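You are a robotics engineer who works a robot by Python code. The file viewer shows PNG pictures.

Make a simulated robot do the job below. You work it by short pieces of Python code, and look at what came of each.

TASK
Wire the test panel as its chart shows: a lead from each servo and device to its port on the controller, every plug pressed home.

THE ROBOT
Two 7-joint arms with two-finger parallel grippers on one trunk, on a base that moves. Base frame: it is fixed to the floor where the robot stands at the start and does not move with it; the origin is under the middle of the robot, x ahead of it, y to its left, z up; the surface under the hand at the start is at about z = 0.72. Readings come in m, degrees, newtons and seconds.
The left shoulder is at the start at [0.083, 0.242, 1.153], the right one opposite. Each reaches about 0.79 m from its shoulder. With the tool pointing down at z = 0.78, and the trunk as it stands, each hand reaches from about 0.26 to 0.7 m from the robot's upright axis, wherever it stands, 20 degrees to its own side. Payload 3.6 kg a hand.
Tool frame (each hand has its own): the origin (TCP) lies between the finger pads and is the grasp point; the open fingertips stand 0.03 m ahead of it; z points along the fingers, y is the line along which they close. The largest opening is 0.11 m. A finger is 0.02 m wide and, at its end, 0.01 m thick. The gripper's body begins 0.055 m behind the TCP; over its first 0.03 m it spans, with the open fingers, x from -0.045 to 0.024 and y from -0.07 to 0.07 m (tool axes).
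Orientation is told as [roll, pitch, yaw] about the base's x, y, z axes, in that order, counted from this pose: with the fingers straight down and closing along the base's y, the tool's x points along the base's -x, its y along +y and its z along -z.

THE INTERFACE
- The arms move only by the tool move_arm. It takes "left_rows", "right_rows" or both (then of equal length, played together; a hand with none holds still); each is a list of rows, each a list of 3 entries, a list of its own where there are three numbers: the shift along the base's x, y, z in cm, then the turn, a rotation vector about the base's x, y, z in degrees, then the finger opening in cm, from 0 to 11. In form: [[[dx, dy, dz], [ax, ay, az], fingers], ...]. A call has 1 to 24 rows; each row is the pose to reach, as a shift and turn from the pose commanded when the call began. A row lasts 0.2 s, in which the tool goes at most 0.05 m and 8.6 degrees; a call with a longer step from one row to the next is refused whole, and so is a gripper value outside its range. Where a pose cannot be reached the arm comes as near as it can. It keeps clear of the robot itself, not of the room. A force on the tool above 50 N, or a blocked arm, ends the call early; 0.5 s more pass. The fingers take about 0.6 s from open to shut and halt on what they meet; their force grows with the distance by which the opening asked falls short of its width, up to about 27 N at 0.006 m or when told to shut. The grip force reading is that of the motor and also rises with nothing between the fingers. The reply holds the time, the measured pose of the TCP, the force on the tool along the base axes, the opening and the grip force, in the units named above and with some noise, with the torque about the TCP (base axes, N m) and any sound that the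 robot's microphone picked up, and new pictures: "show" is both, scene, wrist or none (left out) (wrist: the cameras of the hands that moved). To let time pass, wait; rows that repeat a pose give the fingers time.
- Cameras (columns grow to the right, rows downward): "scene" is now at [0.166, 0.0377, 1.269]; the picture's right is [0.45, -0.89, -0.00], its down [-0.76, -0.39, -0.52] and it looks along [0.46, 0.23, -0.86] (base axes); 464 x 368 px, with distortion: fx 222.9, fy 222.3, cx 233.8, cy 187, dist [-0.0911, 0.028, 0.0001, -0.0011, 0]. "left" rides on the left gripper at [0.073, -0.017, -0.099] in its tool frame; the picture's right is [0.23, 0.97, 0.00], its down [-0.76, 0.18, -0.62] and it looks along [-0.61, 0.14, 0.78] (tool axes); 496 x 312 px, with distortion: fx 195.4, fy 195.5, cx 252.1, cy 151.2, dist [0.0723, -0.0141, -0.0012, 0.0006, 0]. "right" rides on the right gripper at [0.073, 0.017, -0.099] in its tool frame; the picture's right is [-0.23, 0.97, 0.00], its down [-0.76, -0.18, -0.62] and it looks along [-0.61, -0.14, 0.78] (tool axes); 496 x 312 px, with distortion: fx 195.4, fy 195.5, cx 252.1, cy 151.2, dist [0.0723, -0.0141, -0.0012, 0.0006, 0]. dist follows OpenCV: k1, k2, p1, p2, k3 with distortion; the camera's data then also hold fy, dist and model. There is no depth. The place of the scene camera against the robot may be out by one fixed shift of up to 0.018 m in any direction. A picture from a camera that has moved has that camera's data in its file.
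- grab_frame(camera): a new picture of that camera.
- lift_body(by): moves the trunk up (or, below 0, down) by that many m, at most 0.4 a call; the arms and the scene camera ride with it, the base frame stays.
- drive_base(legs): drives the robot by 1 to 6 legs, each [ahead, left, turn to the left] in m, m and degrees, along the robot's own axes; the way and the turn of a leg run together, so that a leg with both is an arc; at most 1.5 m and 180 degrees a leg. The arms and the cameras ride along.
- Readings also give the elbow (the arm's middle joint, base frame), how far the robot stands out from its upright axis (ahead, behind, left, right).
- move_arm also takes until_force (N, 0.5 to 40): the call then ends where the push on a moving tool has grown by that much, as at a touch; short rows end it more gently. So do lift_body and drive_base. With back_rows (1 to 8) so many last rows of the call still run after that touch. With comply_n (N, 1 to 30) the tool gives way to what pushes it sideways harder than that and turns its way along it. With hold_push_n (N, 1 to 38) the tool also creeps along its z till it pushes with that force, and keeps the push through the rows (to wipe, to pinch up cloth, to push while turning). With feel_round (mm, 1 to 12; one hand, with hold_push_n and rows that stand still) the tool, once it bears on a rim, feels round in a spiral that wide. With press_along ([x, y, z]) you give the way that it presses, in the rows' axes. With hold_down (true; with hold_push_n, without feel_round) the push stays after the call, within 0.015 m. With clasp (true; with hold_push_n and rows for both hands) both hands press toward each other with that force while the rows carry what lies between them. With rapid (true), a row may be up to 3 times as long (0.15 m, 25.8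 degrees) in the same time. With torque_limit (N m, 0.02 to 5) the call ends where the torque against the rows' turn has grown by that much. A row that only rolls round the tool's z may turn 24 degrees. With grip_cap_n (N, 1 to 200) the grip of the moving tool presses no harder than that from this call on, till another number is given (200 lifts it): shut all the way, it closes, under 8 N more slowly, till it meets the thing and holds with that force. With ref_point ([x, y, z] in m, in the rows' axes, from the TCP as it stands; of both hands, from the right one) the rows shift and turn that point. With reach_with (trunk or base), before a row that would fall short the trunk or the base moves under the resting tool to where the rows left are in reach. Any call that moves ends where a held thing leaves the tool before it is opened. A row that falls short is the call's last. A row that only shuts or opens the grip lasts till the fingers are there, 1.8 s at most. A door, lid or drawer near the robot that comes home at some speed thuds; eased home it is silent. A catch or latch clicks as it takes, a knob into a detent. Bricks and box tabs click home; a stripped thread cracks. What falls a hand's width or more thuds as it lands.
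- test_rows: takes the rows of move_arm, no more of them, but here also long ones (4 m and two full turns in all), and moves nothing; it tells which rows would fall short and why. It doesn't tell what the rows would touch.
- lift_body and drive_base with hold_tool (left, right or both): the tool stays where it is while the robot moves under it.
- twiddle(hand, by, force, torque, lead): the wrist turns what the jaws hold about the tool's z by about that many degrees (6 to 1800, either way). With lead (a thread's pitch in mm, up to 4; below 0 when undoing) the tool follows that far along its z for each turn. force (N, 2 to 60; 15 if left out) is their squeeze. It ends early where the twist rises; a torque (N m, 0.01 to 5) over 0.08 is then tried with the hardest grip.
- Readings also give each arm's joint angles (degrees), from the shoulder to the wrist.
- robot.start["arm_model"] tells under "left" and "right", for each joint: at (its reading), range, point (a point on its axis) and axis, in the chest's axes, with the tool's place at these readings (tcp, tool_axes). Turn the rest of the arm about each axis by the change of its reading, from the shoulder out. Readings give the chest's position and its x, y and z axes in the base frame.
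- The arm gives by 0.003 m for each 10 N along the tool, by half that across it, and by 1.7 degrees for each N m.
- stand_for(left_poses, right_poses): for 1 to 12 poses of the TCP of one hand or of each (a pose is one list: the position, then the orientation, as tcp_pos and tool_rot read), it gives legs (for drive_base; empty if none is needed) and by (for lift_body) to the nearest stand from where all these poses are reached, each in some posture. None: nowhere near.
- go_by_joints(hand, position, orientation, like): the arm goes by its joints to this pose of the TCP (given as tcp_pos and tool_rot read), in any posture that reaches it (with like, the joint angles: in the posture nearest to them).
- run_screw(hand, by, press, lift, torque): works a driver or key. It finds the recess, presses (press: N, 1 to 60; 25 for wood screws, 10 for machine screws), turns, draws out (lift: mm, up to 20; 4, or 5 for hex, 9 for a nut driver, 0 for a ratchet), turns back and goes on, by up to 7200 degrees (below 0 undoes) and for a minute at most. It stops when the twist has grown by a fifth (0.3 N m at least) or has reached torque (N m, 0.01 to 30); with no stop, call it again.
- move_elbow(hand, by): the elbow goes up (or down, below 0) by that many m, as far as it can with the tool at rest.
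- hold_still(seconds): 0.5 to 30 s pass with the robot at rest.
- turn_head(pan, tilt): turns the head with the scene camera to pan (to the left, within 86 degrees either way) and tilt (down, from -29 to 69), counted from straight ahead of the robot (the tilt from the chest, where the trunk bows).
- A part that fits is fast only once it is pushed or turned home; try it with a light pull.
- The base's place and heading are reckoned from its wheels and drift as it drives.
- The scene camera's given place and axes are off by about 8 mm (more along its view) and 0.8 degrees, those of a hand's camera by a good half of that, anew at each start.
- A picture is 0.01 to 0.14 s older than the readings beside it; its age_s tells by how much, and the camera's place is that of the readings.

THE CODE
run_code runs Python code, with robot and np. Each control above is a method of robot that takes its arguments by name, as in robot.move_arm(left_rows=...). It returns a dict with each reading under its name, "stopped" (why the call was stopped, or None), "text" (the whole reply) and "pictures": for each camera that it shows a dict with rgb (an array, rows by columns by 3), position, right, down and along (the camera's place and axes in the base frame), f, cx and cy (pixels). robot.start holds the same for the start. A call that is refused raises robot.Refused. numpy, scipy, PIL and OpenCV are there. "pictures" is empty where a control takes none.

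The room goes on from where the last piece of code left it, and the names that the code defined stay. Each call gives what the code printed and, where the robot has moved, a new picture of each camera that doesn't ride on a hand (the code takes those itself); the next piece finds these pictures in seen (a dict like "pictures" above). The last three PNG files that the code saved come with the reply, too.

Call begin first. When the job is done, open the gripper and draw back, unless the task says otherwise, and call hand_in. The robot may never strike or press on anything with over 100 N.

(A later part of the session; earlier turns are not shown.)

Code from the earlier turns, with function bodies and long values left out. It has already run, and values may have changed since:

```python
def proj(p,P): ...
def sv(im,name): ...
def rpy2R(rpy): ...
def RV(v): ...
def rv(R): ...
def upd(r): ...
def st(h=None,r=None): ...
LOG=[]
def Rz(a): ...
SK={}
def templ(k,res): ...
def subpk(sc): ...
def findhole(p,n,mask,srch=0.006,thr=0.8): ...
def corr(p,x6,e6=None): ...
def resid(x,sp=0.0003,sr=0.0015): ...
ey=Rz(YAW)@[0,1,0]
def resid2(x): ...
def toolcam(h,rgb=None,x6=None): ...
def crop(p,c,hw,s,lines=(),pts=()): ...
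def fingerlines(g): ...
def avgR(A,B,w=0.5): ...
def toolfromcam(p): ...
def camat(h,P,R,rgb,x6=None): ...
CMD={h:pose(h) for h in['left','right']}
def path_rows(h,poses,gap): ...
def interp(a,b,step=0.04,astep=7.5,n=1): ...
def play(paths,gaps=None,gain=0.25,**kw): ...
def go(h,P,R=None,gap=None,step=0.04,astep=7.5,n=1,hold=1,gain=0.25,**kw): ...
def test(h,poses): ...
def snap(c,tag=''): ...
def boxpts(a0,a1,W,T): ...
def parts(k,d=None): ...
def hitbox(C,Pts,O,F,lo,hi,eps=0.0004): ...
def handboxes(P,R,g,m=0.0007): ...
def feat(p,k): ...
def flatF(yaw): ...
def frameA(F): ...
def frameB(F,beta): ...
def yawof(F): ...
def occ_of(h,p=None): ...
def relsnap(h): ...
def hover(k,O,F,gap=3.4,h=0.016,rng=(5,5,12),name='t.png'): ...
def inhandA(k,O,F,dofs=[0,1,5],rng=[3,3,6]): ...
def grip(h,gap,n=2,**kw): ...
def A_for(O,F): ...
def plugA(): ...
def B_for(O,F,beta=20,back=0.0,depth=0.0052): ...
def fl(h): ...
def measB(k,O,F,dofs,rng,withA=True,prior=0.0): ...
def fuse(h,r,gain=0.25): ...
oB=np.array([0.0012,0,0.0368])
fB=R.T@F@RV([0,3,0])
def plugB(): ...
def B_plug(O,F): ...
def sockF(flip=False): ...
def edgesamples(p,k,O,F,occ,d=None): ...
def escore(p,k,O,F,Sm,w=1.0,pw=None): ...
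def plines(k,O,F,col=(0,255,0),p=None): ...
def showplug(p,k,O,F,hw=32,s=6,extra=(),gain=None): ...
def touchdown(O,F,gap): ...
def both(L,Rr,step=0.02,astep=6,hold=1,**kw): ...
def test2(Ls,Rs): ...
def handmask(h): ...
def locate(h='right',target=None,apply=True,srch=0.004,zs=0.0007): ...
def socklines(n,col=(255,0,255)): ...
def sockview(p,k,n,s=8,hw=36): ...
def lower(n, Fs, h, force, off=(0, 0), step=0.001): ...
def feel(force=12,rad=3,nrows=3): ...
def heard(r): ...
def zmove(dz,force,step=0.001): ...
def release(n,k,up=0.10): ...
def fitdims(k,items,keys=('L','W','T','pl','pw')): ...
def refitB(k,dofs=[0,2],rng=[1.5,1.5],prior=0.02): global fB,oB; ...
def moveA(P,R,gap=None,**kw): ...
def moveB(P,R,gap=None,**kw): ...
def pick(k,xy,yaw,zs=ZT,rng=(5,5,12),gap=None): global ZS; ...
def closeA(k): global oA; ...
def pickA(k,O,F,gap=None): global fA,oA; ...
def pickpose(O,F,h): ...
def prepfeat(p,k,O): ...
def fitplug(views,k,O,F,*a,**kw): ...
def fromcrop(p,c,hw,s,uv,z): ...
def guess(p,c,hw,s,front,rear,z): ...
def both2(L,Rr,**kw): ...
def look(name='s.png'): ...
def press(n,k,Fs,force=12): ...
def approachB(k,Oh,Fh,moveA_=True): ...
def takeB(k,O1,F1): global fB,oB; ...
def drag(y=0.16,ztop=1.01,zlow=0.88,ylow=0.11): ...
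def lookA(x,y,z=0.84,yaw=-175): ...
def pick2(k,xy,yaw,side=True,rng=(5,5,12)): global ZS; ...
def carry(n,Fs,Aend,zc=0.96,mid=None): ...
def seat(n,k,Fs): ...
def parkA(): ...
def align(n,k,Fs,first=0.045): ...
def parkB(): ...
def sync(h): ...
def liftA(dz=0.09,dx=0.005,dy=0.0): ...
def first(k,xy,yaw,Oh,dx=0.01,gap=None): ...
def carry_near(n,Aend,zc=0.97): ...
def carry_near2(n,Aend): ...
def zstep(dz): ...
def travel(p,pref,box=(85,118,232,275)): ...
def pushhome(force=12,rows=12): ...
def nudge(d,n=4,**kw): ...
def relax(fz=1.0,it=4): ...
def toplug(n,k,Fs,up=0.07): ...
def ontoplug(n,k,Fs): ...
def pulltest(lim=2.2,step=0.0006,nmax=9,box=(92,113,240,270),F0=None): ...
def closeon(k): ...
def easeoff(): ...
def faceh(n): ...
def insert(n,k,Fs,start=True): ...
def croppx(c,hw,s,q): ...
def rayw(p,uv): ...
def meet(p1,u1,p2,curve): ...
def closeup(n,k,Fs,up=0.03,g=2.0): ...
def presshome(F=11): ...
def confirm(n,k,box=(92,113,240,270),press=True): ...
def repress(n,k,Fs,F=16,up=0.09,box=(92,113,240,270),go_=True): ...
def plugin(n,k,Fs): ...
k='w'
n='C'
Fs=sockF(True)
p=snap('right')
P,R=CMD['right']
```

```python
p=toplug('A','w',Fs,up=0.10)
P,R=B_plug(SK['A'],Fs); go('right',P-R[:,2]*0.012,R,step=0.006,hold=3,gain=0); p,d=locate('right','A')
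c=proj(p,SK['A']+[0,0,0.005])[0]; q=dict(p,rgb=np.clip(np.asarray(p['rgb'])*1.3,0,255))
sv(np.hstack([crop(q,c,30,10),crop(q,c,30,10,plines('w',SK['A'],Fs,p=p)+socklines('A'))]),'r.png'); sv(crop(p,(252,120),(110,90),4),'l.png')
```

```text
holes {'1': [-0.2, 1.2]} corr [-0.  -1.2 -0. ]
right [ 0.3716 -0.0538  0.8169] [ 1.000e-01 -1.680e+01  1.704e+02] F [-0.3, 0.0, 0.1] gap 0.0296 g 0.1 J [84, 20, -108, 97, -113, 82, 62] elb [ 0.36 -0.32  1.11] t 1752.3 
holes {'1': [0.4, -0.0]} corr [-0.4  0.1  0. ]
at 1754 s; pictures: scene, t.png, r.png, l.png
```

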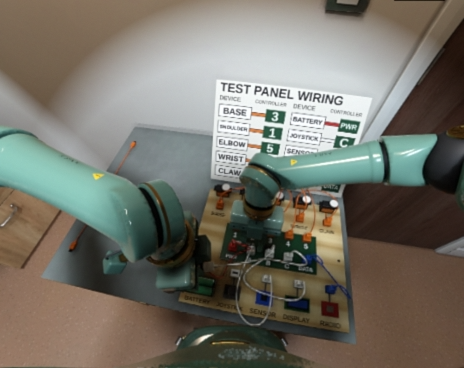

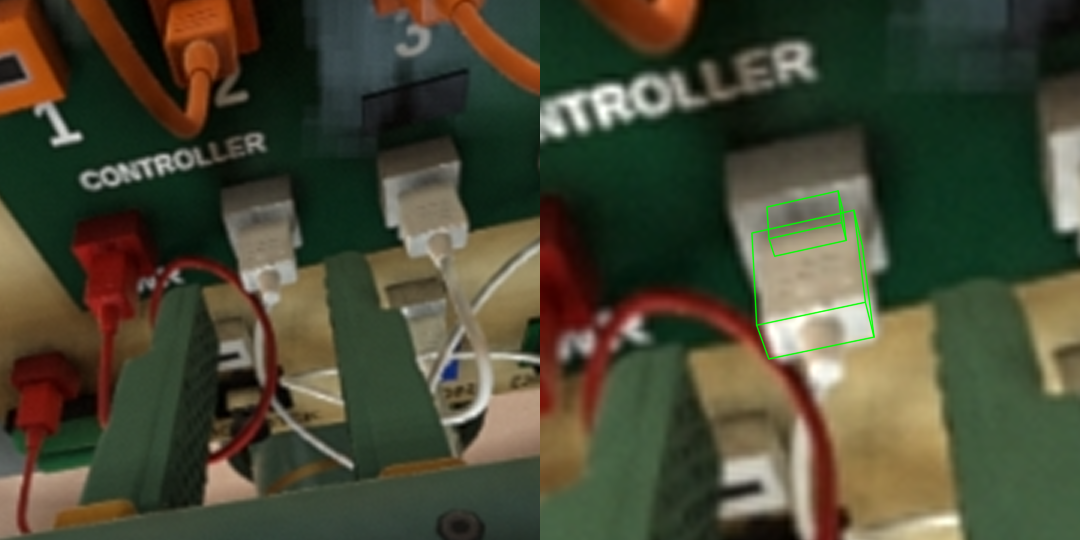

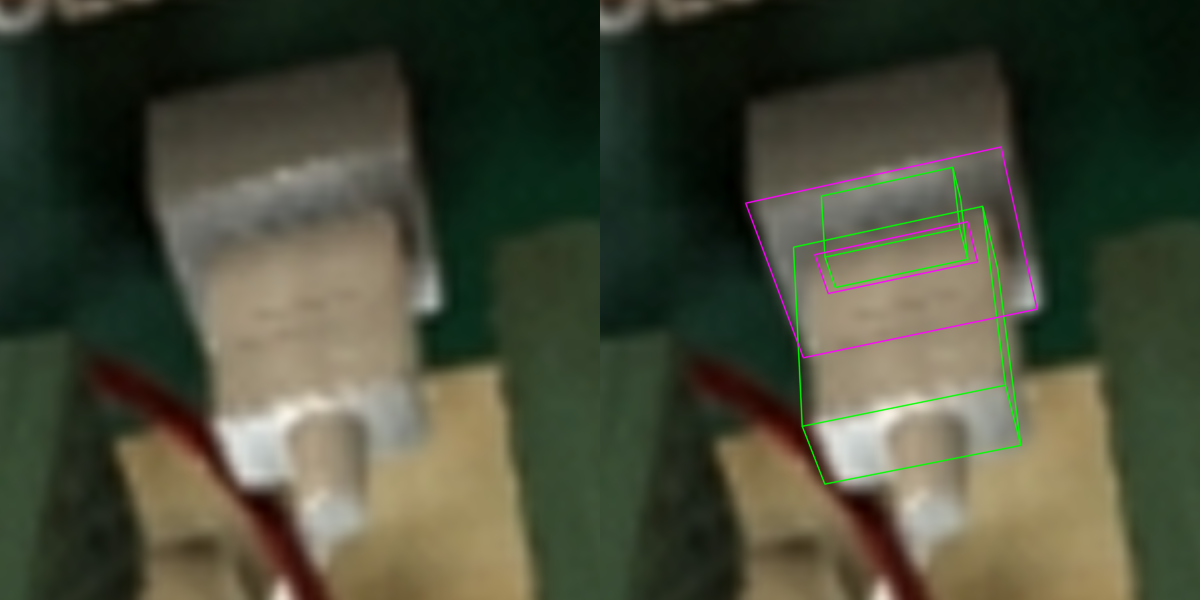

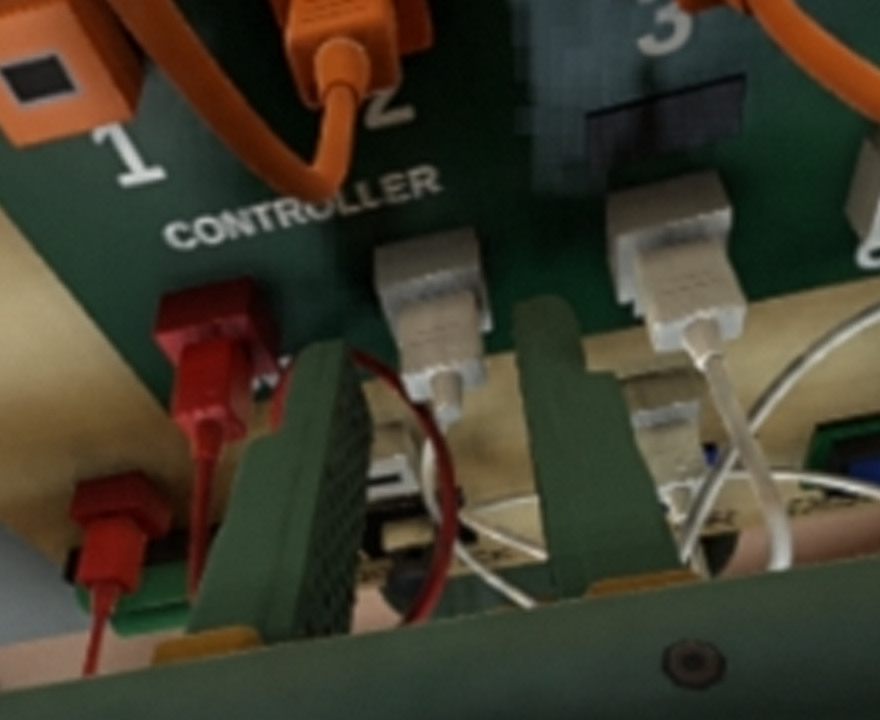

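```python
P,R=CMD['right']; go('right',P-R[:,2]*0.023,step=0.01,hold=0,gain=0); go('right',P-R[:,2]*0.023+[0,0,0.11],step=0.02,hold=0)
moveB([0.39,-0.15,0.97],rpy2R([0,10,-110]),gap=3.2,hold=0)
moveA(*A_for(np.array([0.32,0.045,0.905]),Rz(88)@RV([0,14,0])),step=0.02,hold=0)
res=approachB(k,np.array([0.365,0.04,0.92]),Rz(82)@RV([0,20,0])); st(); look()
```

```text
score 0.34 shift [-0.1 -0.1  0.1  1.8] in tool [ 1.8 -0.1 49.7] [-0.   1.8  0. ]
left [0.3666 0.0594 0.9408] [  0.1 -20.1 -97.7] F [0.1, -0.2, -0.8] gap 0.0103 g 27.2 J [85, 38, -91, 124, 104, -81, 11] elb [0.33 0.41 1.14] t 1764.9 
right [3.600e-01 9.000e-04 9.507e-01] [  0.2  50.  -97.9] F [0.1, -0.2, 0.3] gap 0.0318 g 0.0 J [83, 41, -101, 129, -133, 38, 6] elb [ 0.31 -0.43  1.13] t 1764.9
at 1765 s; pictures: scene, t.png, s.png
```

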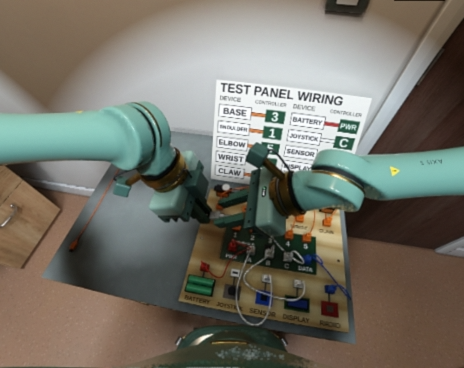

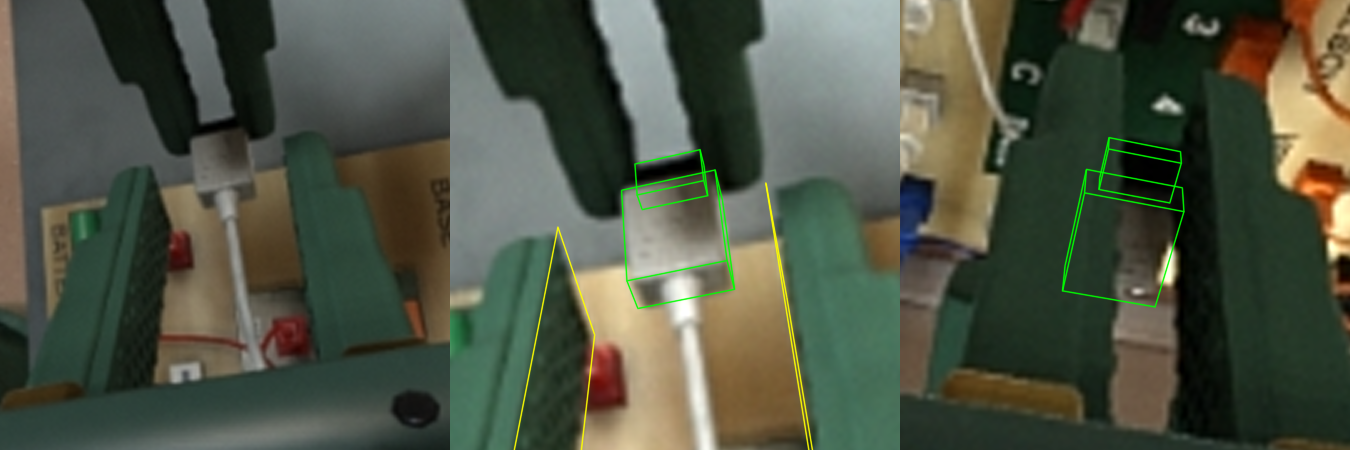

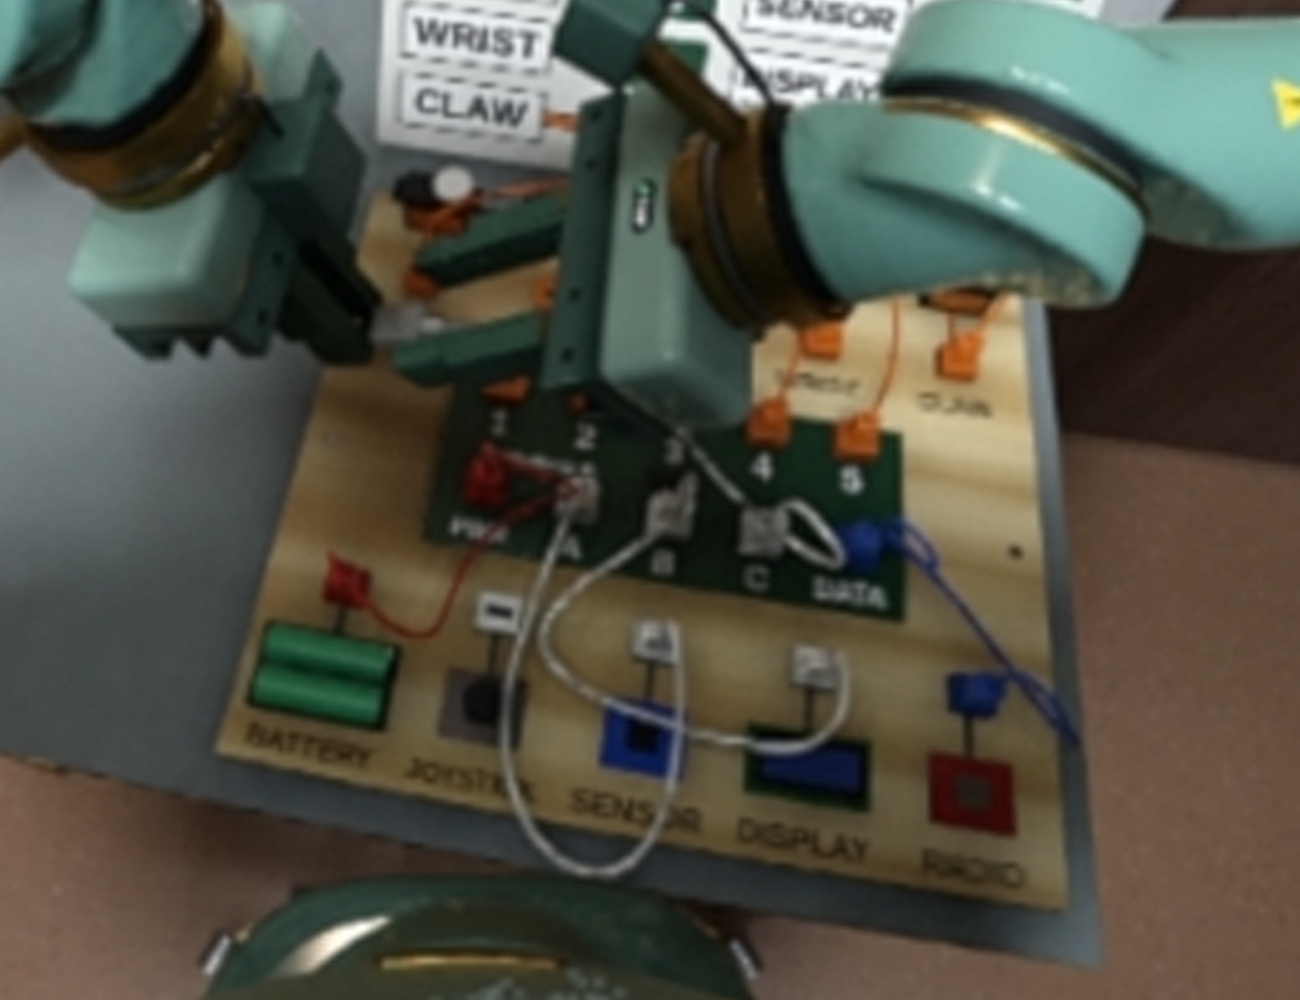

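```python
n='JOYSTICK'
if takeB(k,*res):
    moveA([0.43,0.2,0.96],CMD['left'][1],hold=0); moveA([0.44,0.33,0.95],rpy2R([0,-5,-80]),gap=5,hold=0)
    moveB(*B_plug(np.array([0.345,0.02,0.885]),Rz(40)@RV([0,58,0])),step=0.02,astep=6,hold=0)
    moveB(*B_plug(SK[n]+[0.0,0.012,0.105],Fs),step=0.02,astep=6); st('right'); p=snap('right'); sv(crop(p,(252,100),(200,100),3.5),'r.png'); look()
```

```text
score 0.32 shift [-0.5  0.2  0.1] in tool [ 2.  -0.2 39.1] [ 0.   1.8 -0. ]
right [0.3606 0.0104 0.9423] [  0.1  50.  -97.9] F [-1.3, 0.4, 0.2] gap 0.0151 g 27.1 J [82, 39, -100, 127, -135, 38, 7] elb [ 0.32 -0.42  1.12] t 1767.3 
left [0.367  0.0595 0.9411] [  0.  -20.2 -98.2] F [-0.1, -0.7, -0.2] gap 0.0505 g 0.1 J [85, 38, -91, 123, 104, -81, 10] elb [0.33 0.41 1.14] t 1768.3 
in B [ 1.9  0.  35. ] beta 17.8 score 0.45
right [0.3081 0.0011 0.8843] [-1.000e-01 -1.760e+01  1.703e+02] F [0.2, 0.5, 0.1] gap 0.0151 g 27.1 J [73, 16, -89, 109, -131, 107, 68] elb [ 0.35 -0.3   1.07] t 1777.9
at 1778 s; pictures: scene, t.png, r.png, s.png
```

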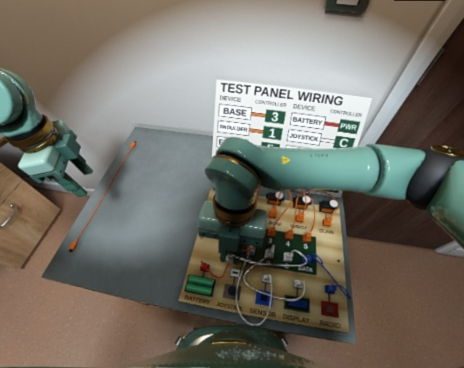

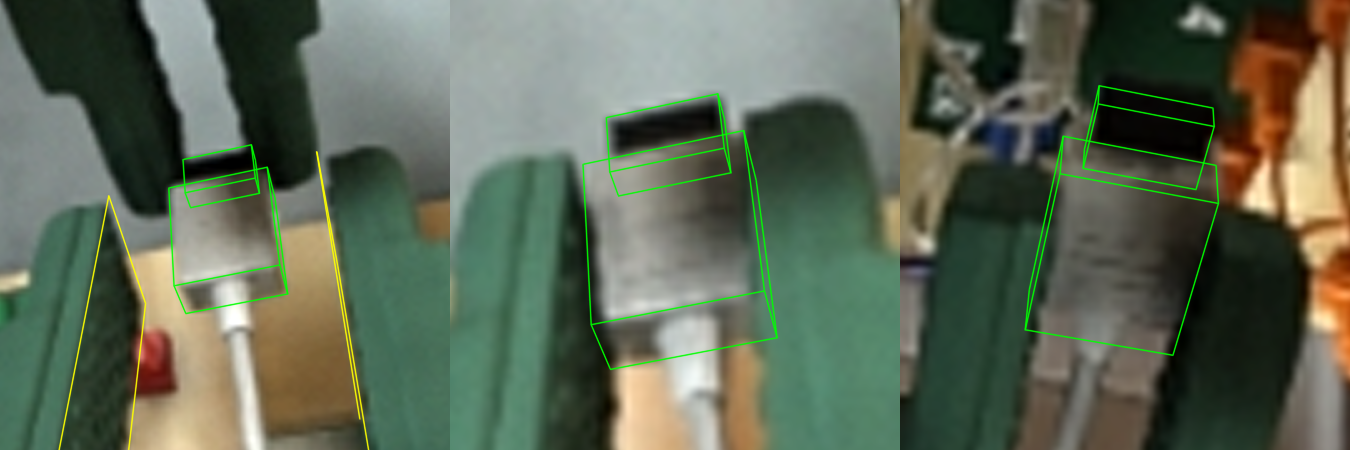

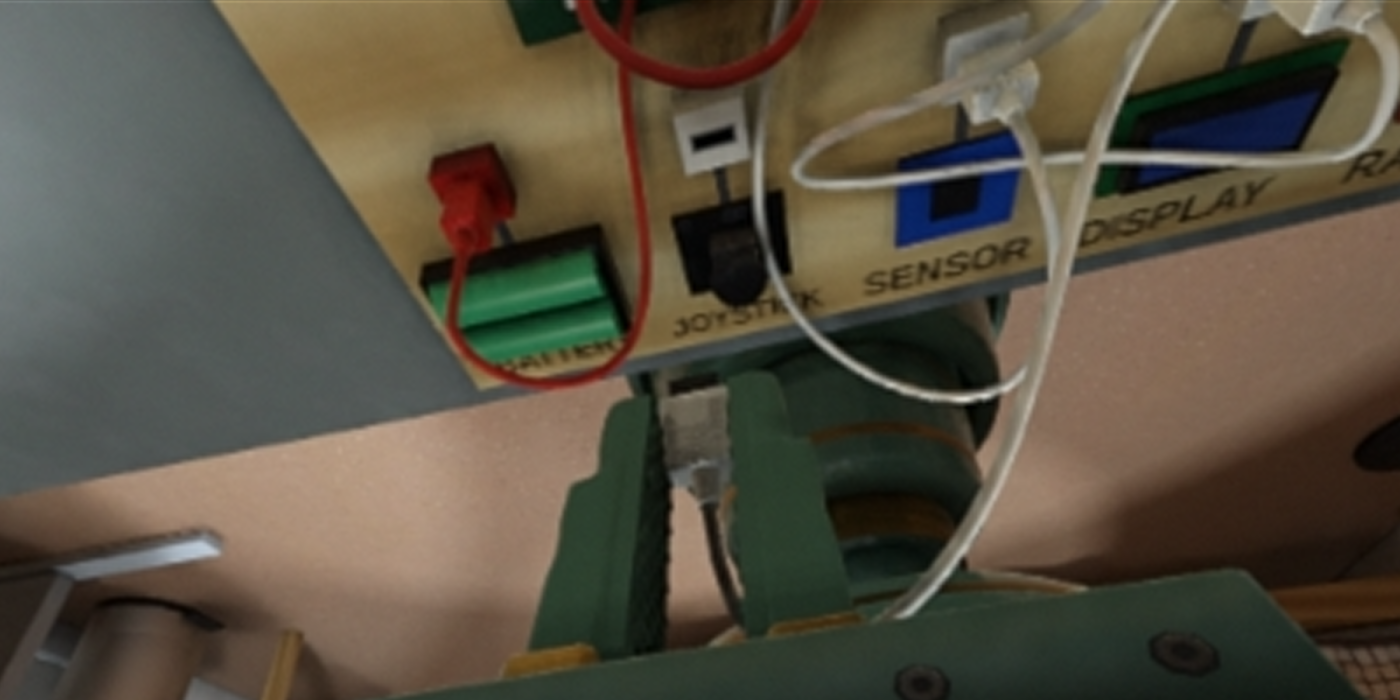

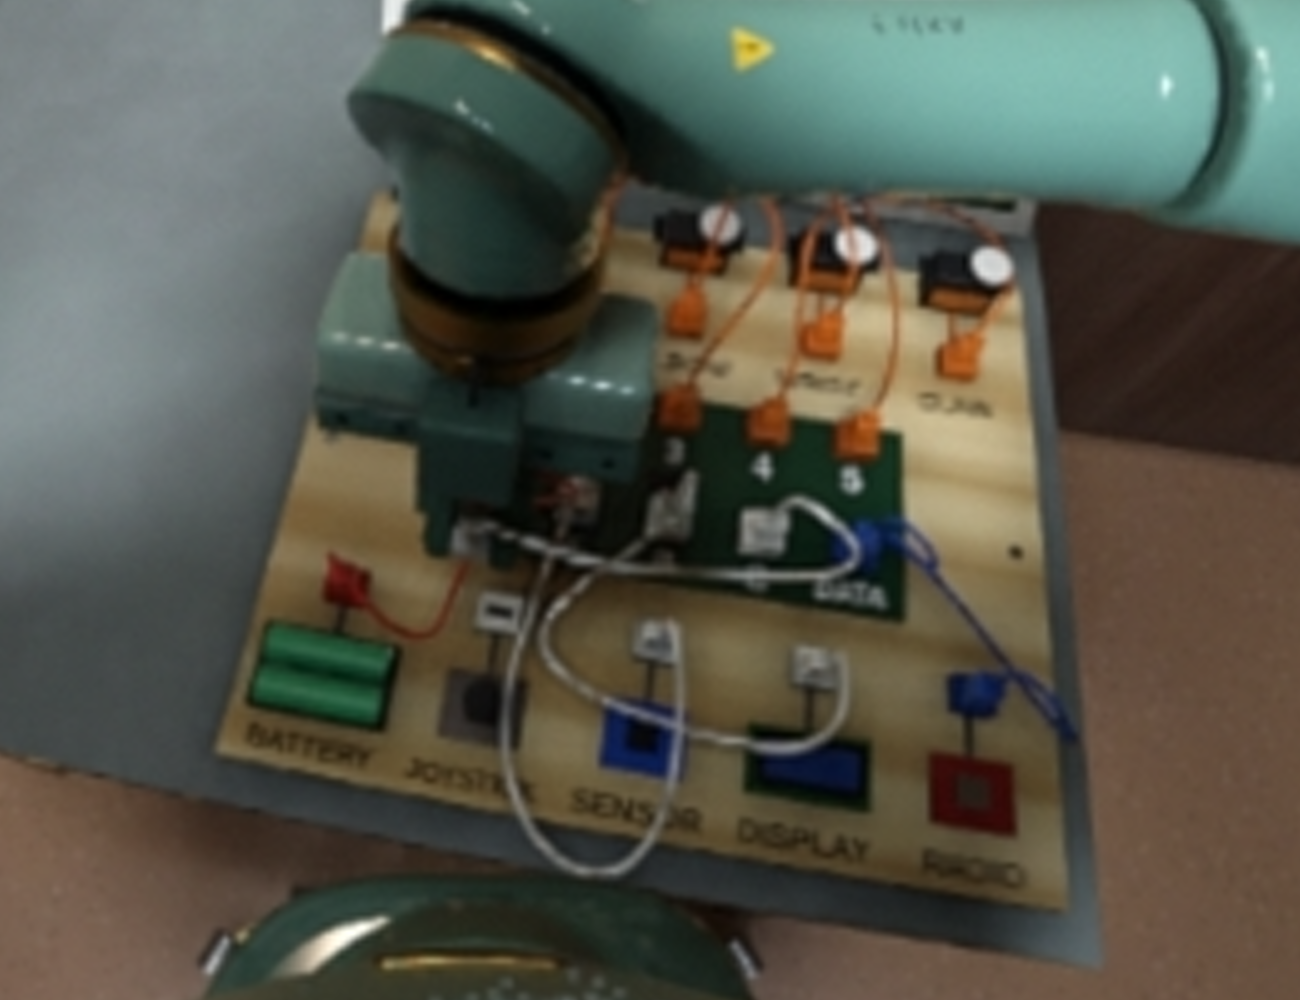

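```python
go('right',*B_plug(SK[n]+0.007*ey+[0,0,0.05],Fs),step=0.01,hold=2); p=snap('right'); sv(crop(p,(252,100),(130,100),4),'l.png'); st('right')
go('right',*B_plug(SK[n]+0.007*ey+[0,0,0.024],Fs),step=0.006,hold=2); p=snap('right'); sv(crop(p,(252,100),(130,100),4),'r.png'); st('right'); look()
```

```text
right [ 0.3078 -0.0047  0.8316] [-1.000e-01 -1.760e+01  1.704e+02] F [-0.4, -0.3, 1.0] gap 0.0151 g 26.9 J [68, 16, -93, 104, -134, 101, 66] elb [ 0.34 -0.3   1.04] t 1779.5 
right [ 0.3058 -0.0035  0.8029] [ -0.2 -17.6 170.4] F [0.5, 0.0, 0.6] gap 0.0151 g 26.5 J [66, 16, -94, 101, -136, 98, 66] elb [ 0.33 -0.3   1.03] t 1781.0
at 1781 s; pictures: scene, l.png, r.png, s.png
```

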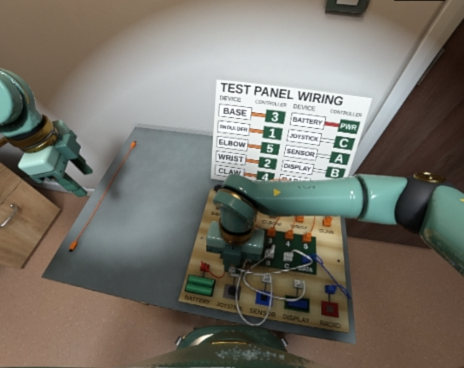

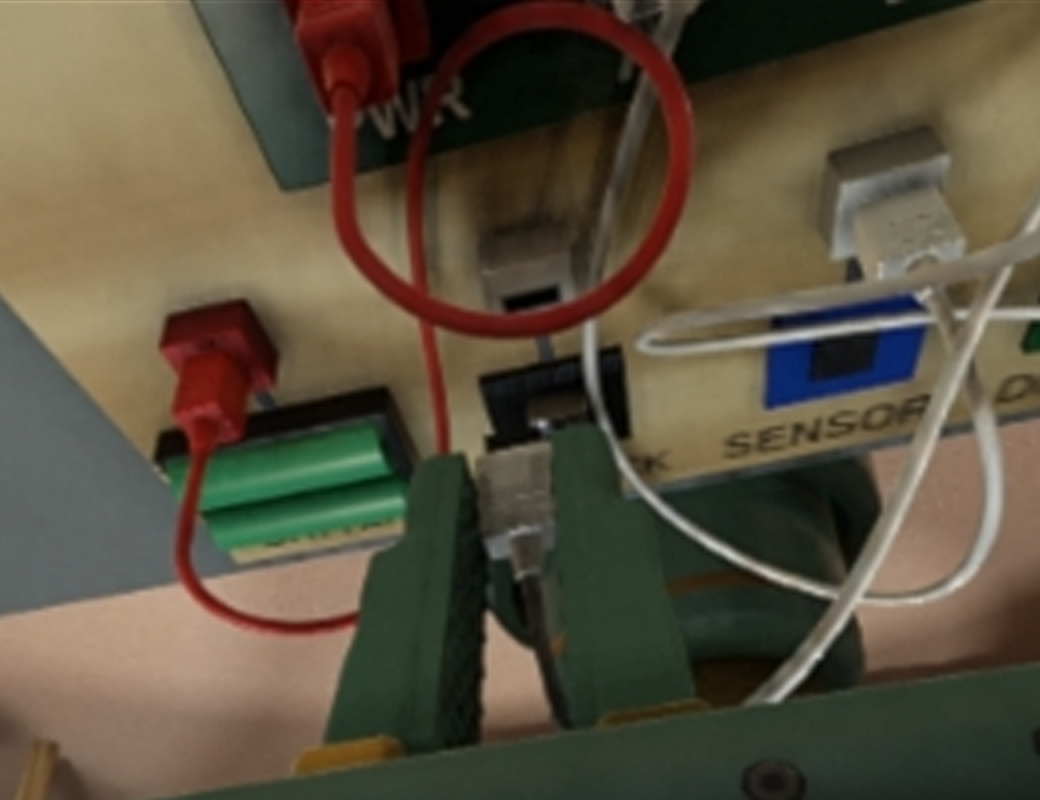

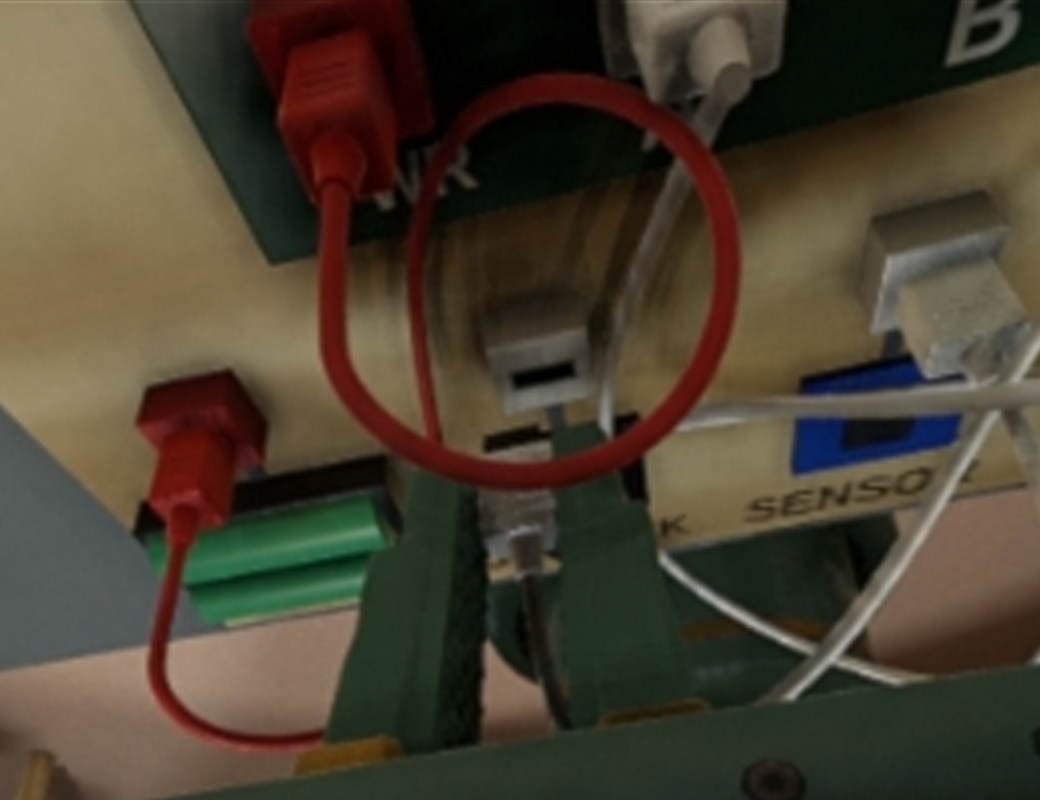

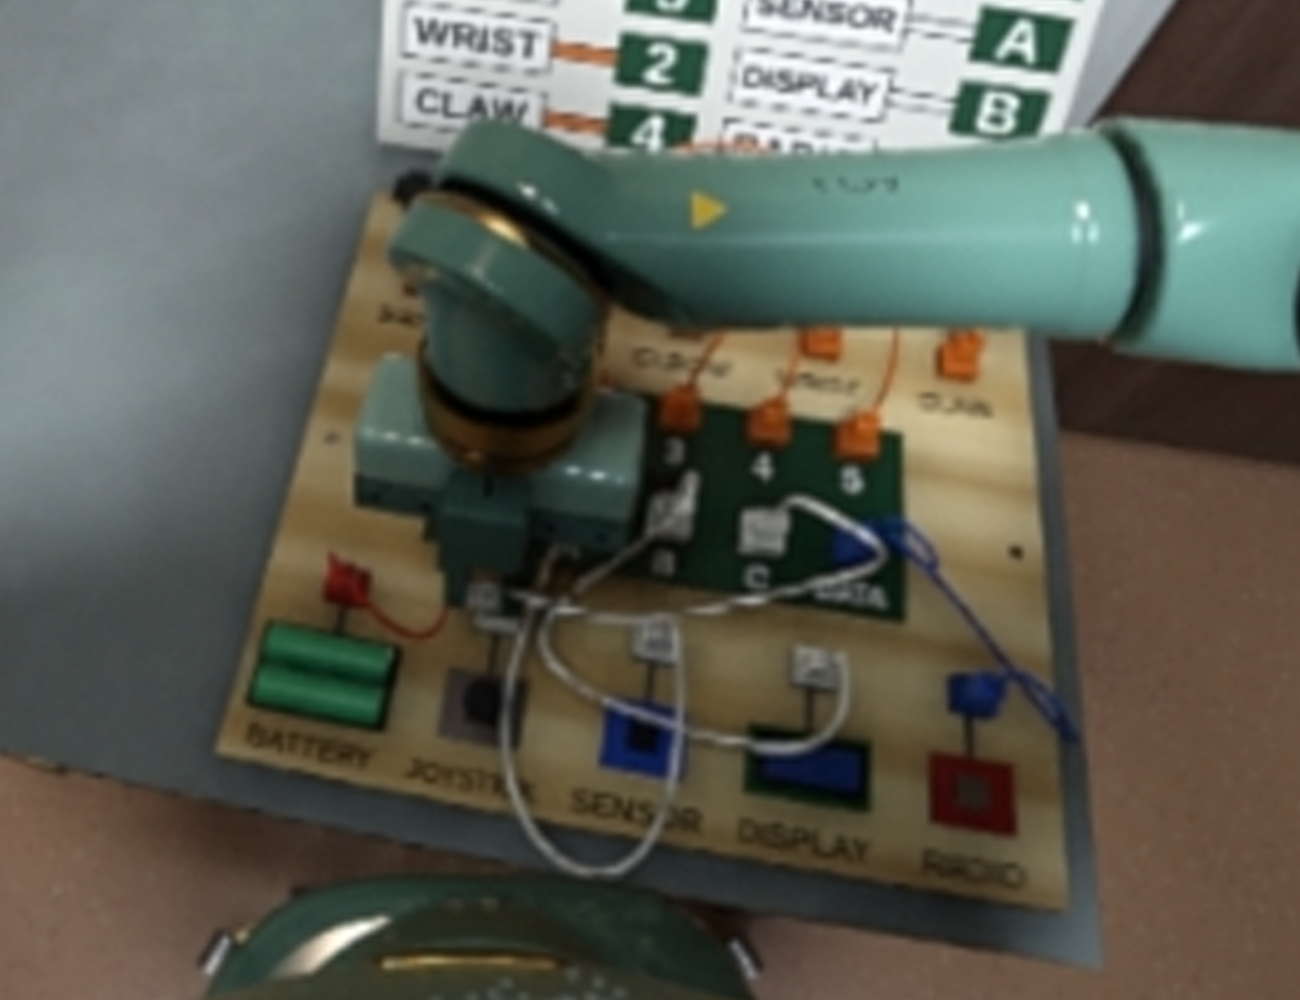

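```python
old=[q for q in LOG[-6:] if 'P' in q and abs(q['P'][2]-0.8316)<0.004][-1]
pb=camat('right',*CMD['right'],old['rgb']); pb['st']=old['st']; P,R=CMD['right']; O,F=plugB()
O3,F3,s,v=fitplug([(pb,occ_of('right',pb))],k,O,F,[0,2],[1.5,1.5],prior=0.02,nstart=100); print(np.round(v,1),s)
im0=showplug(pb,k,O3,F3,45,6)
if np.abs(v).max()<2.5: oB=R.T@(O3-P); fB=R.T@F3
go('right',*B_plug(SK[n]+[0,0,0.022],Fs),step=0.004,hold=2); upd(robot.hold_still(seconds=0.8)); p,d=locate('right',n); im1=sockview(p,k,n,6,45)
go('right',*B_plug(SK[n]+[0,0,0.0125],Fs),step=0.004,hold=2,gain=0); upd(robot.hold_still(seconds=0.6)); p,d=locate('right',n); im2=sockview(p,k,n,6,45); st('right')
sv(np.vstack([np.hstack([im0,im1[:,540:]]),im2]),'t.png')
```

```text
[0.2 0. ] 0.5147406759586259
holes {'JOYSTICK': [-0.7, -0.5]} corr [ 0.7  0.3 -0. ]
no holes
right [ 0.3043 -0.0094  0.7923] [  0.  -18.2 170.4] F [0.0, 0.5, -0.2] gap 0.0151 g 27.3 J [65, 17, -94, 100, -136, 97, 65] elb [ 0.32 -0.3   1.02] t 1784.4
at 1784 s; pictures: scene, t.png
```

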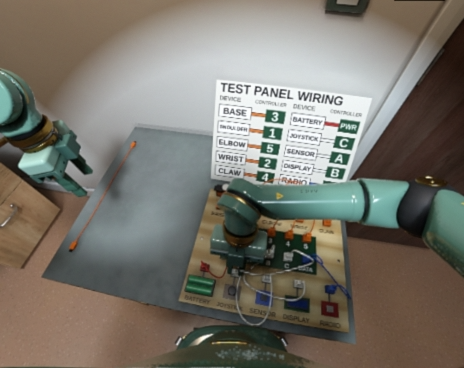

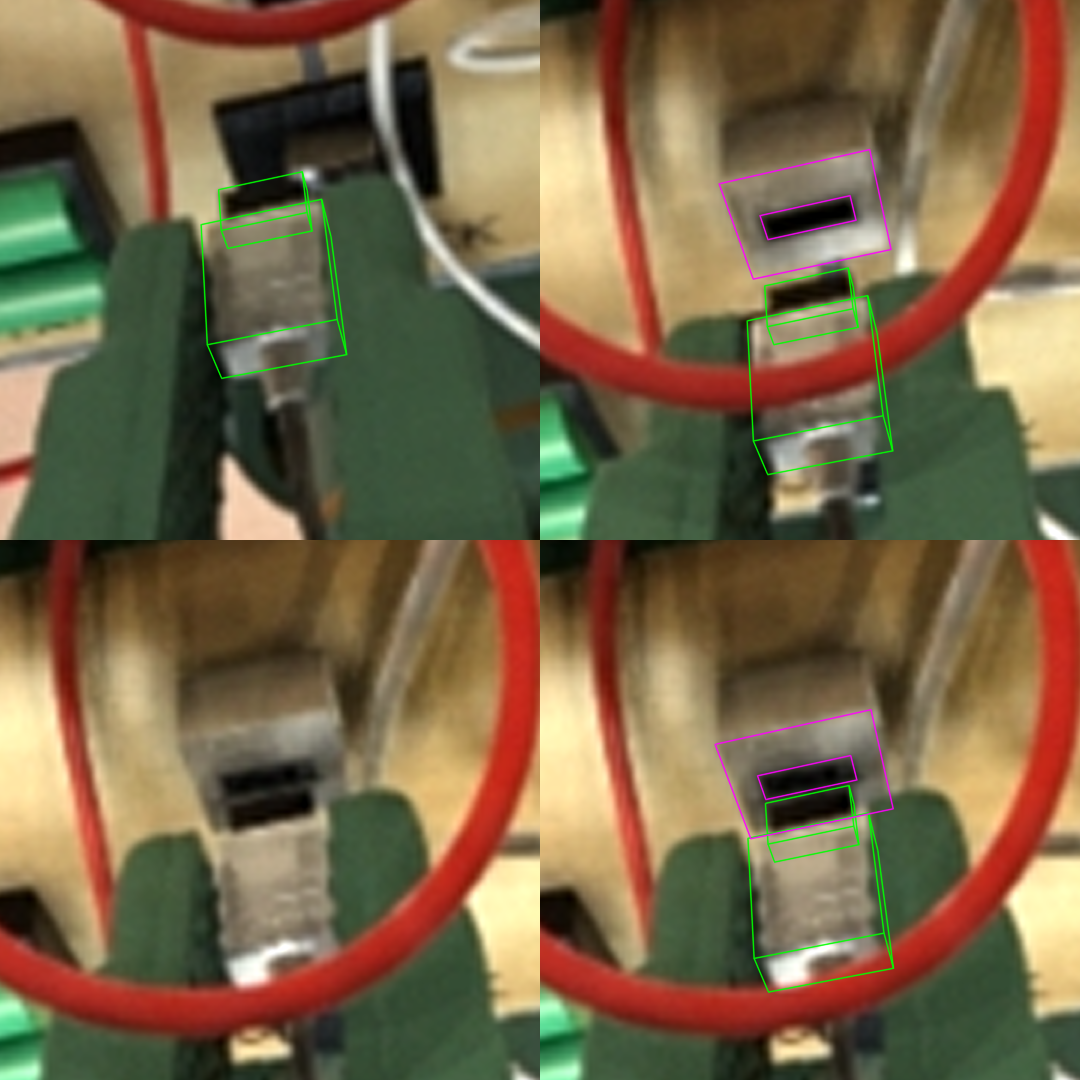

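```python
P,R=CMD['right']; CMD['right']=(P-0.0003*ey,R)
ok=plugin(n,k,Fs); look()
```

```text
9.8 [-0.4, 0.5, 2.1]  | 9.7 [-1.1, 0.3, 3.9]  | 7.1 [2.3, -0.3, 3.6]  | 6.9 [1.5, -1.3, 4.2]  | 5.9 [0.9, -1.3, 4.9]  | 5.8 [1.4, 0.2, 6.6]  | 
snap False h 5.8
moved [ 1.5 -1.8 -3.9] turn [0.  0.6 0. ] F [-1.0, -1.0, 2.2] t 1791.9
['the right tool went since the first touch: [0.0005, -0.0001, -0.0035]', 'heard: snap', 'stopped in row 3 (right hand): it sank and bears again, or is held from two sides; the commanded pose is now the measured one']
h 1.9
0.0 [-1.0, -0.7, 4.0]  | 0.0 [-1.5, -0.5, 6.2]  | -0.1 [-0.3, 0.7, 9.2]  | -0.1 [-1.8, -1.5, 12.5]  | -0.2 [0.2, -3.6, 14.2]  | 
left at [-1.5, 1.4, 3.3]
h 1.9
right [ 0.3071 -0.0128  0.7809] [  0.  -18.6 170.4] F [-0.5, -0.2, 0.6] gap 0.0229 g 0.1 J [64, 16, -95, 98, -135, 96, 64] elb [ 0.32 -0.3   1.02] t 1797.7 
[]
d [0. 0. 1.] F [0.3, 0.1, 0.2] T [0.0, 0.02, 0.02] [] 
right [ 0.3082 -0.0121  0.7813] [ -0.2 -18.3 170.3] F [1.9, 0.6, 1.3] gap 0.0152 g 26.5 J [64, 16, -95, 98, -136, 96, 64] elb [ 0.32 -0.3   1.02] t 1799.6 
d [0.  0.  0.6] F [2.6, -0.1, -0.2] T [-0.01, -0.1, -0.03] [] 
   z 0.5 pic (0.99, np.float32(-0.02), np.float32(-0.03))
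d [0.  0.  0.6] F [2.0, -1.1, 0.1] T [-0.03, -0.13, -0.02] [] 
   z 0.5 pic (0.98, np.float32(0.01), np.float32(-0.03))
d [0.  0.  0.6] F [3.8, 0.6, -2.9] T [0.0, -0.21, 0.01] [] 
   z -0.2 pic (0.94, np.float32(0.86), np.float32(0.19))
   mean F [4.0, 0.4, -2.9]
HOLDS
d [ 0.   0.  -0.8] F [2.6, 0.0, 0.5] T [-0.04, -0.09, 0.0] [] 
d [ 0.   0.  -0.8] F [3.9, -1.1, 0.5] T [-0.05, -0.16, 0.02] [] 
d [ 0.   0.  -0.8] F [4.5, -0.8, 3.7] T [-0.04, -0.11, 0.0] [] 
right [ 0.3076 -0.0114  0.7802] [-1.000e-01 -1.810e+01  1.704e+02] F [-0.2, 0.1, -0.5] gap 0.0298 g 0.1 J [64, 16, -95, 99, -136, 96, 64] elb [ 0.32 -0.3   1.02] t 1807.2 
no holes
at 1814 s; pictures: scene, t.png, r.png, s.png
```

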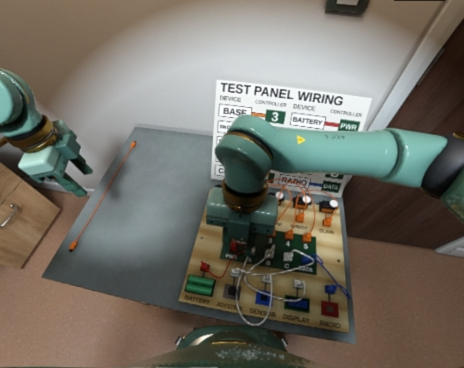

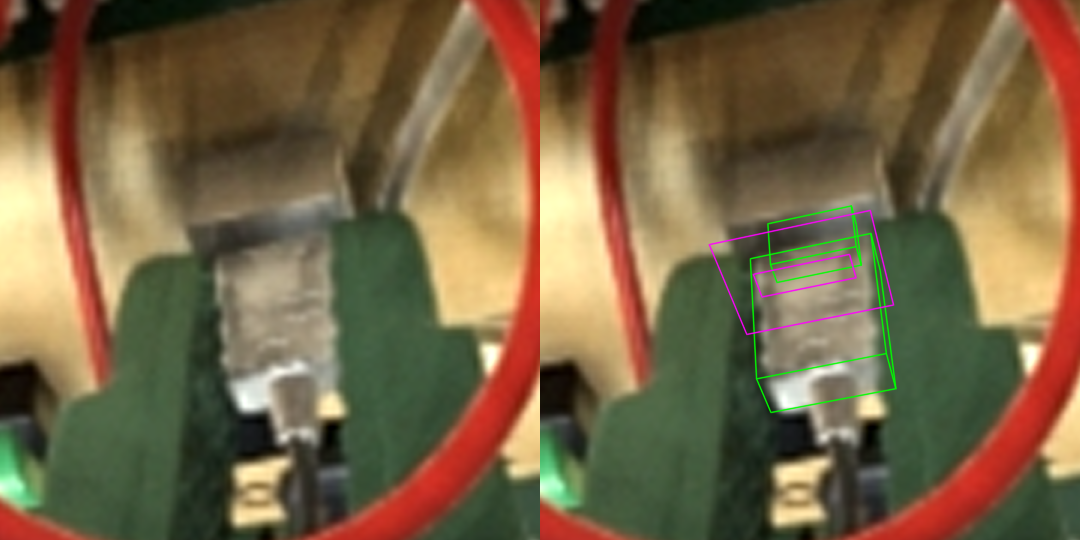

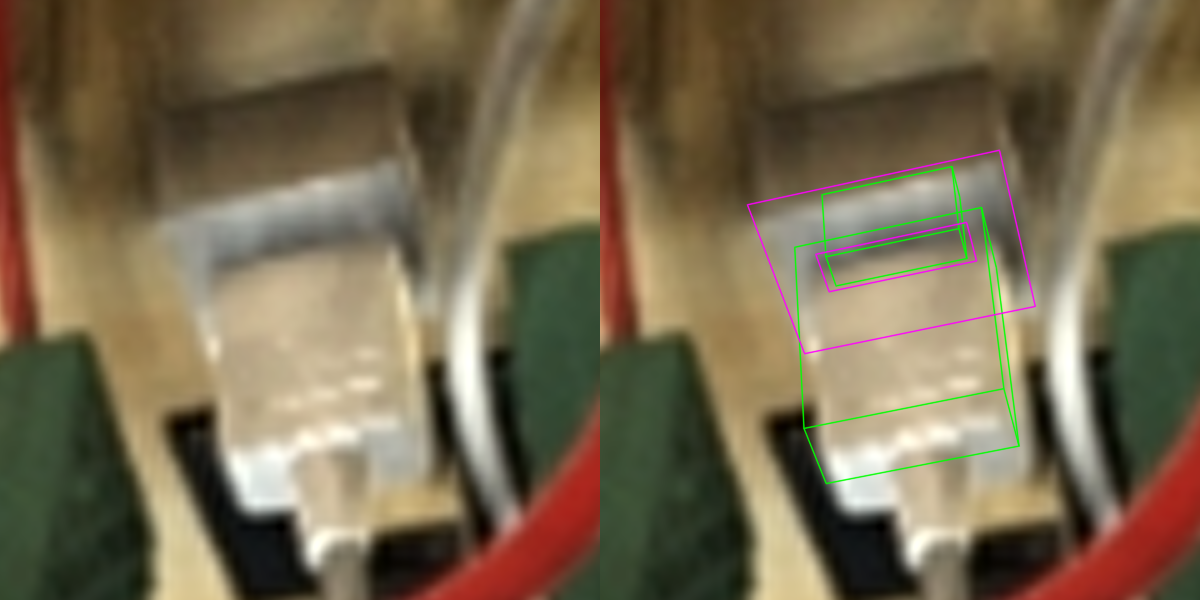

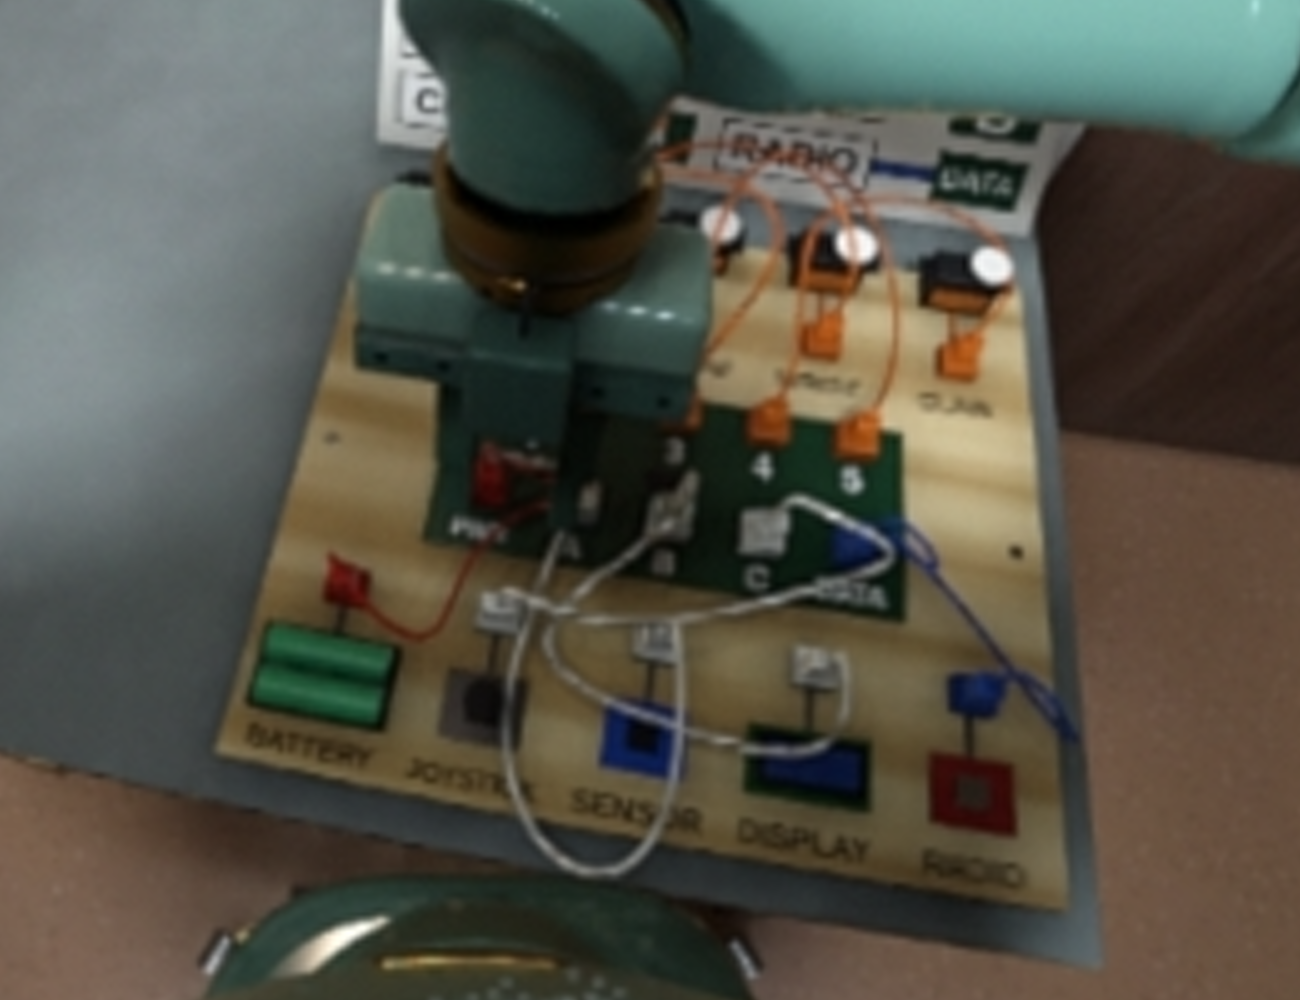

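```python
P,R=B_plug(SK[n]+[0,0,0.001],Fs)
moveB(P-R[:,2]*0.035+[0,0,0.05],R,gap=2.1,step=0.02,hold=0); go('right',P-R[:,2]*0.035,R,step=0.01,hold=0); go('right',P-R[:,2]*0.02,R,step=0.006,hold=3); upd(robot.hold_still(seconds=0.5))
p=relsnap('right'); O,F,s,v=fitplug([(p,occ_of('right',p))],k,SK[n]+[0,0,0.001],Fs,[0,1],[3,3],prior=0.01); print(np.round(v,1),s); st('right')
sv(np.hstack([crop(p,(252,120),(60,60),4.5),showplug(p,k,O,F,45,6,fl('right'))]),'t.png')
```

```text
[-2.8 -0.9] 0.3806755444642871
right [ 0.313  -0.0119  0.7988] [  0.  -17.9 170. ] F [-0.4, 0.1, 0.0] gap 0.0207 g 0.1 J [66, 17, -95, 100, -134, 97, 65] elb [ 0.33 -0.3   1.03] t 1818.3
at 1818 s; pictures: scene, t.png
```

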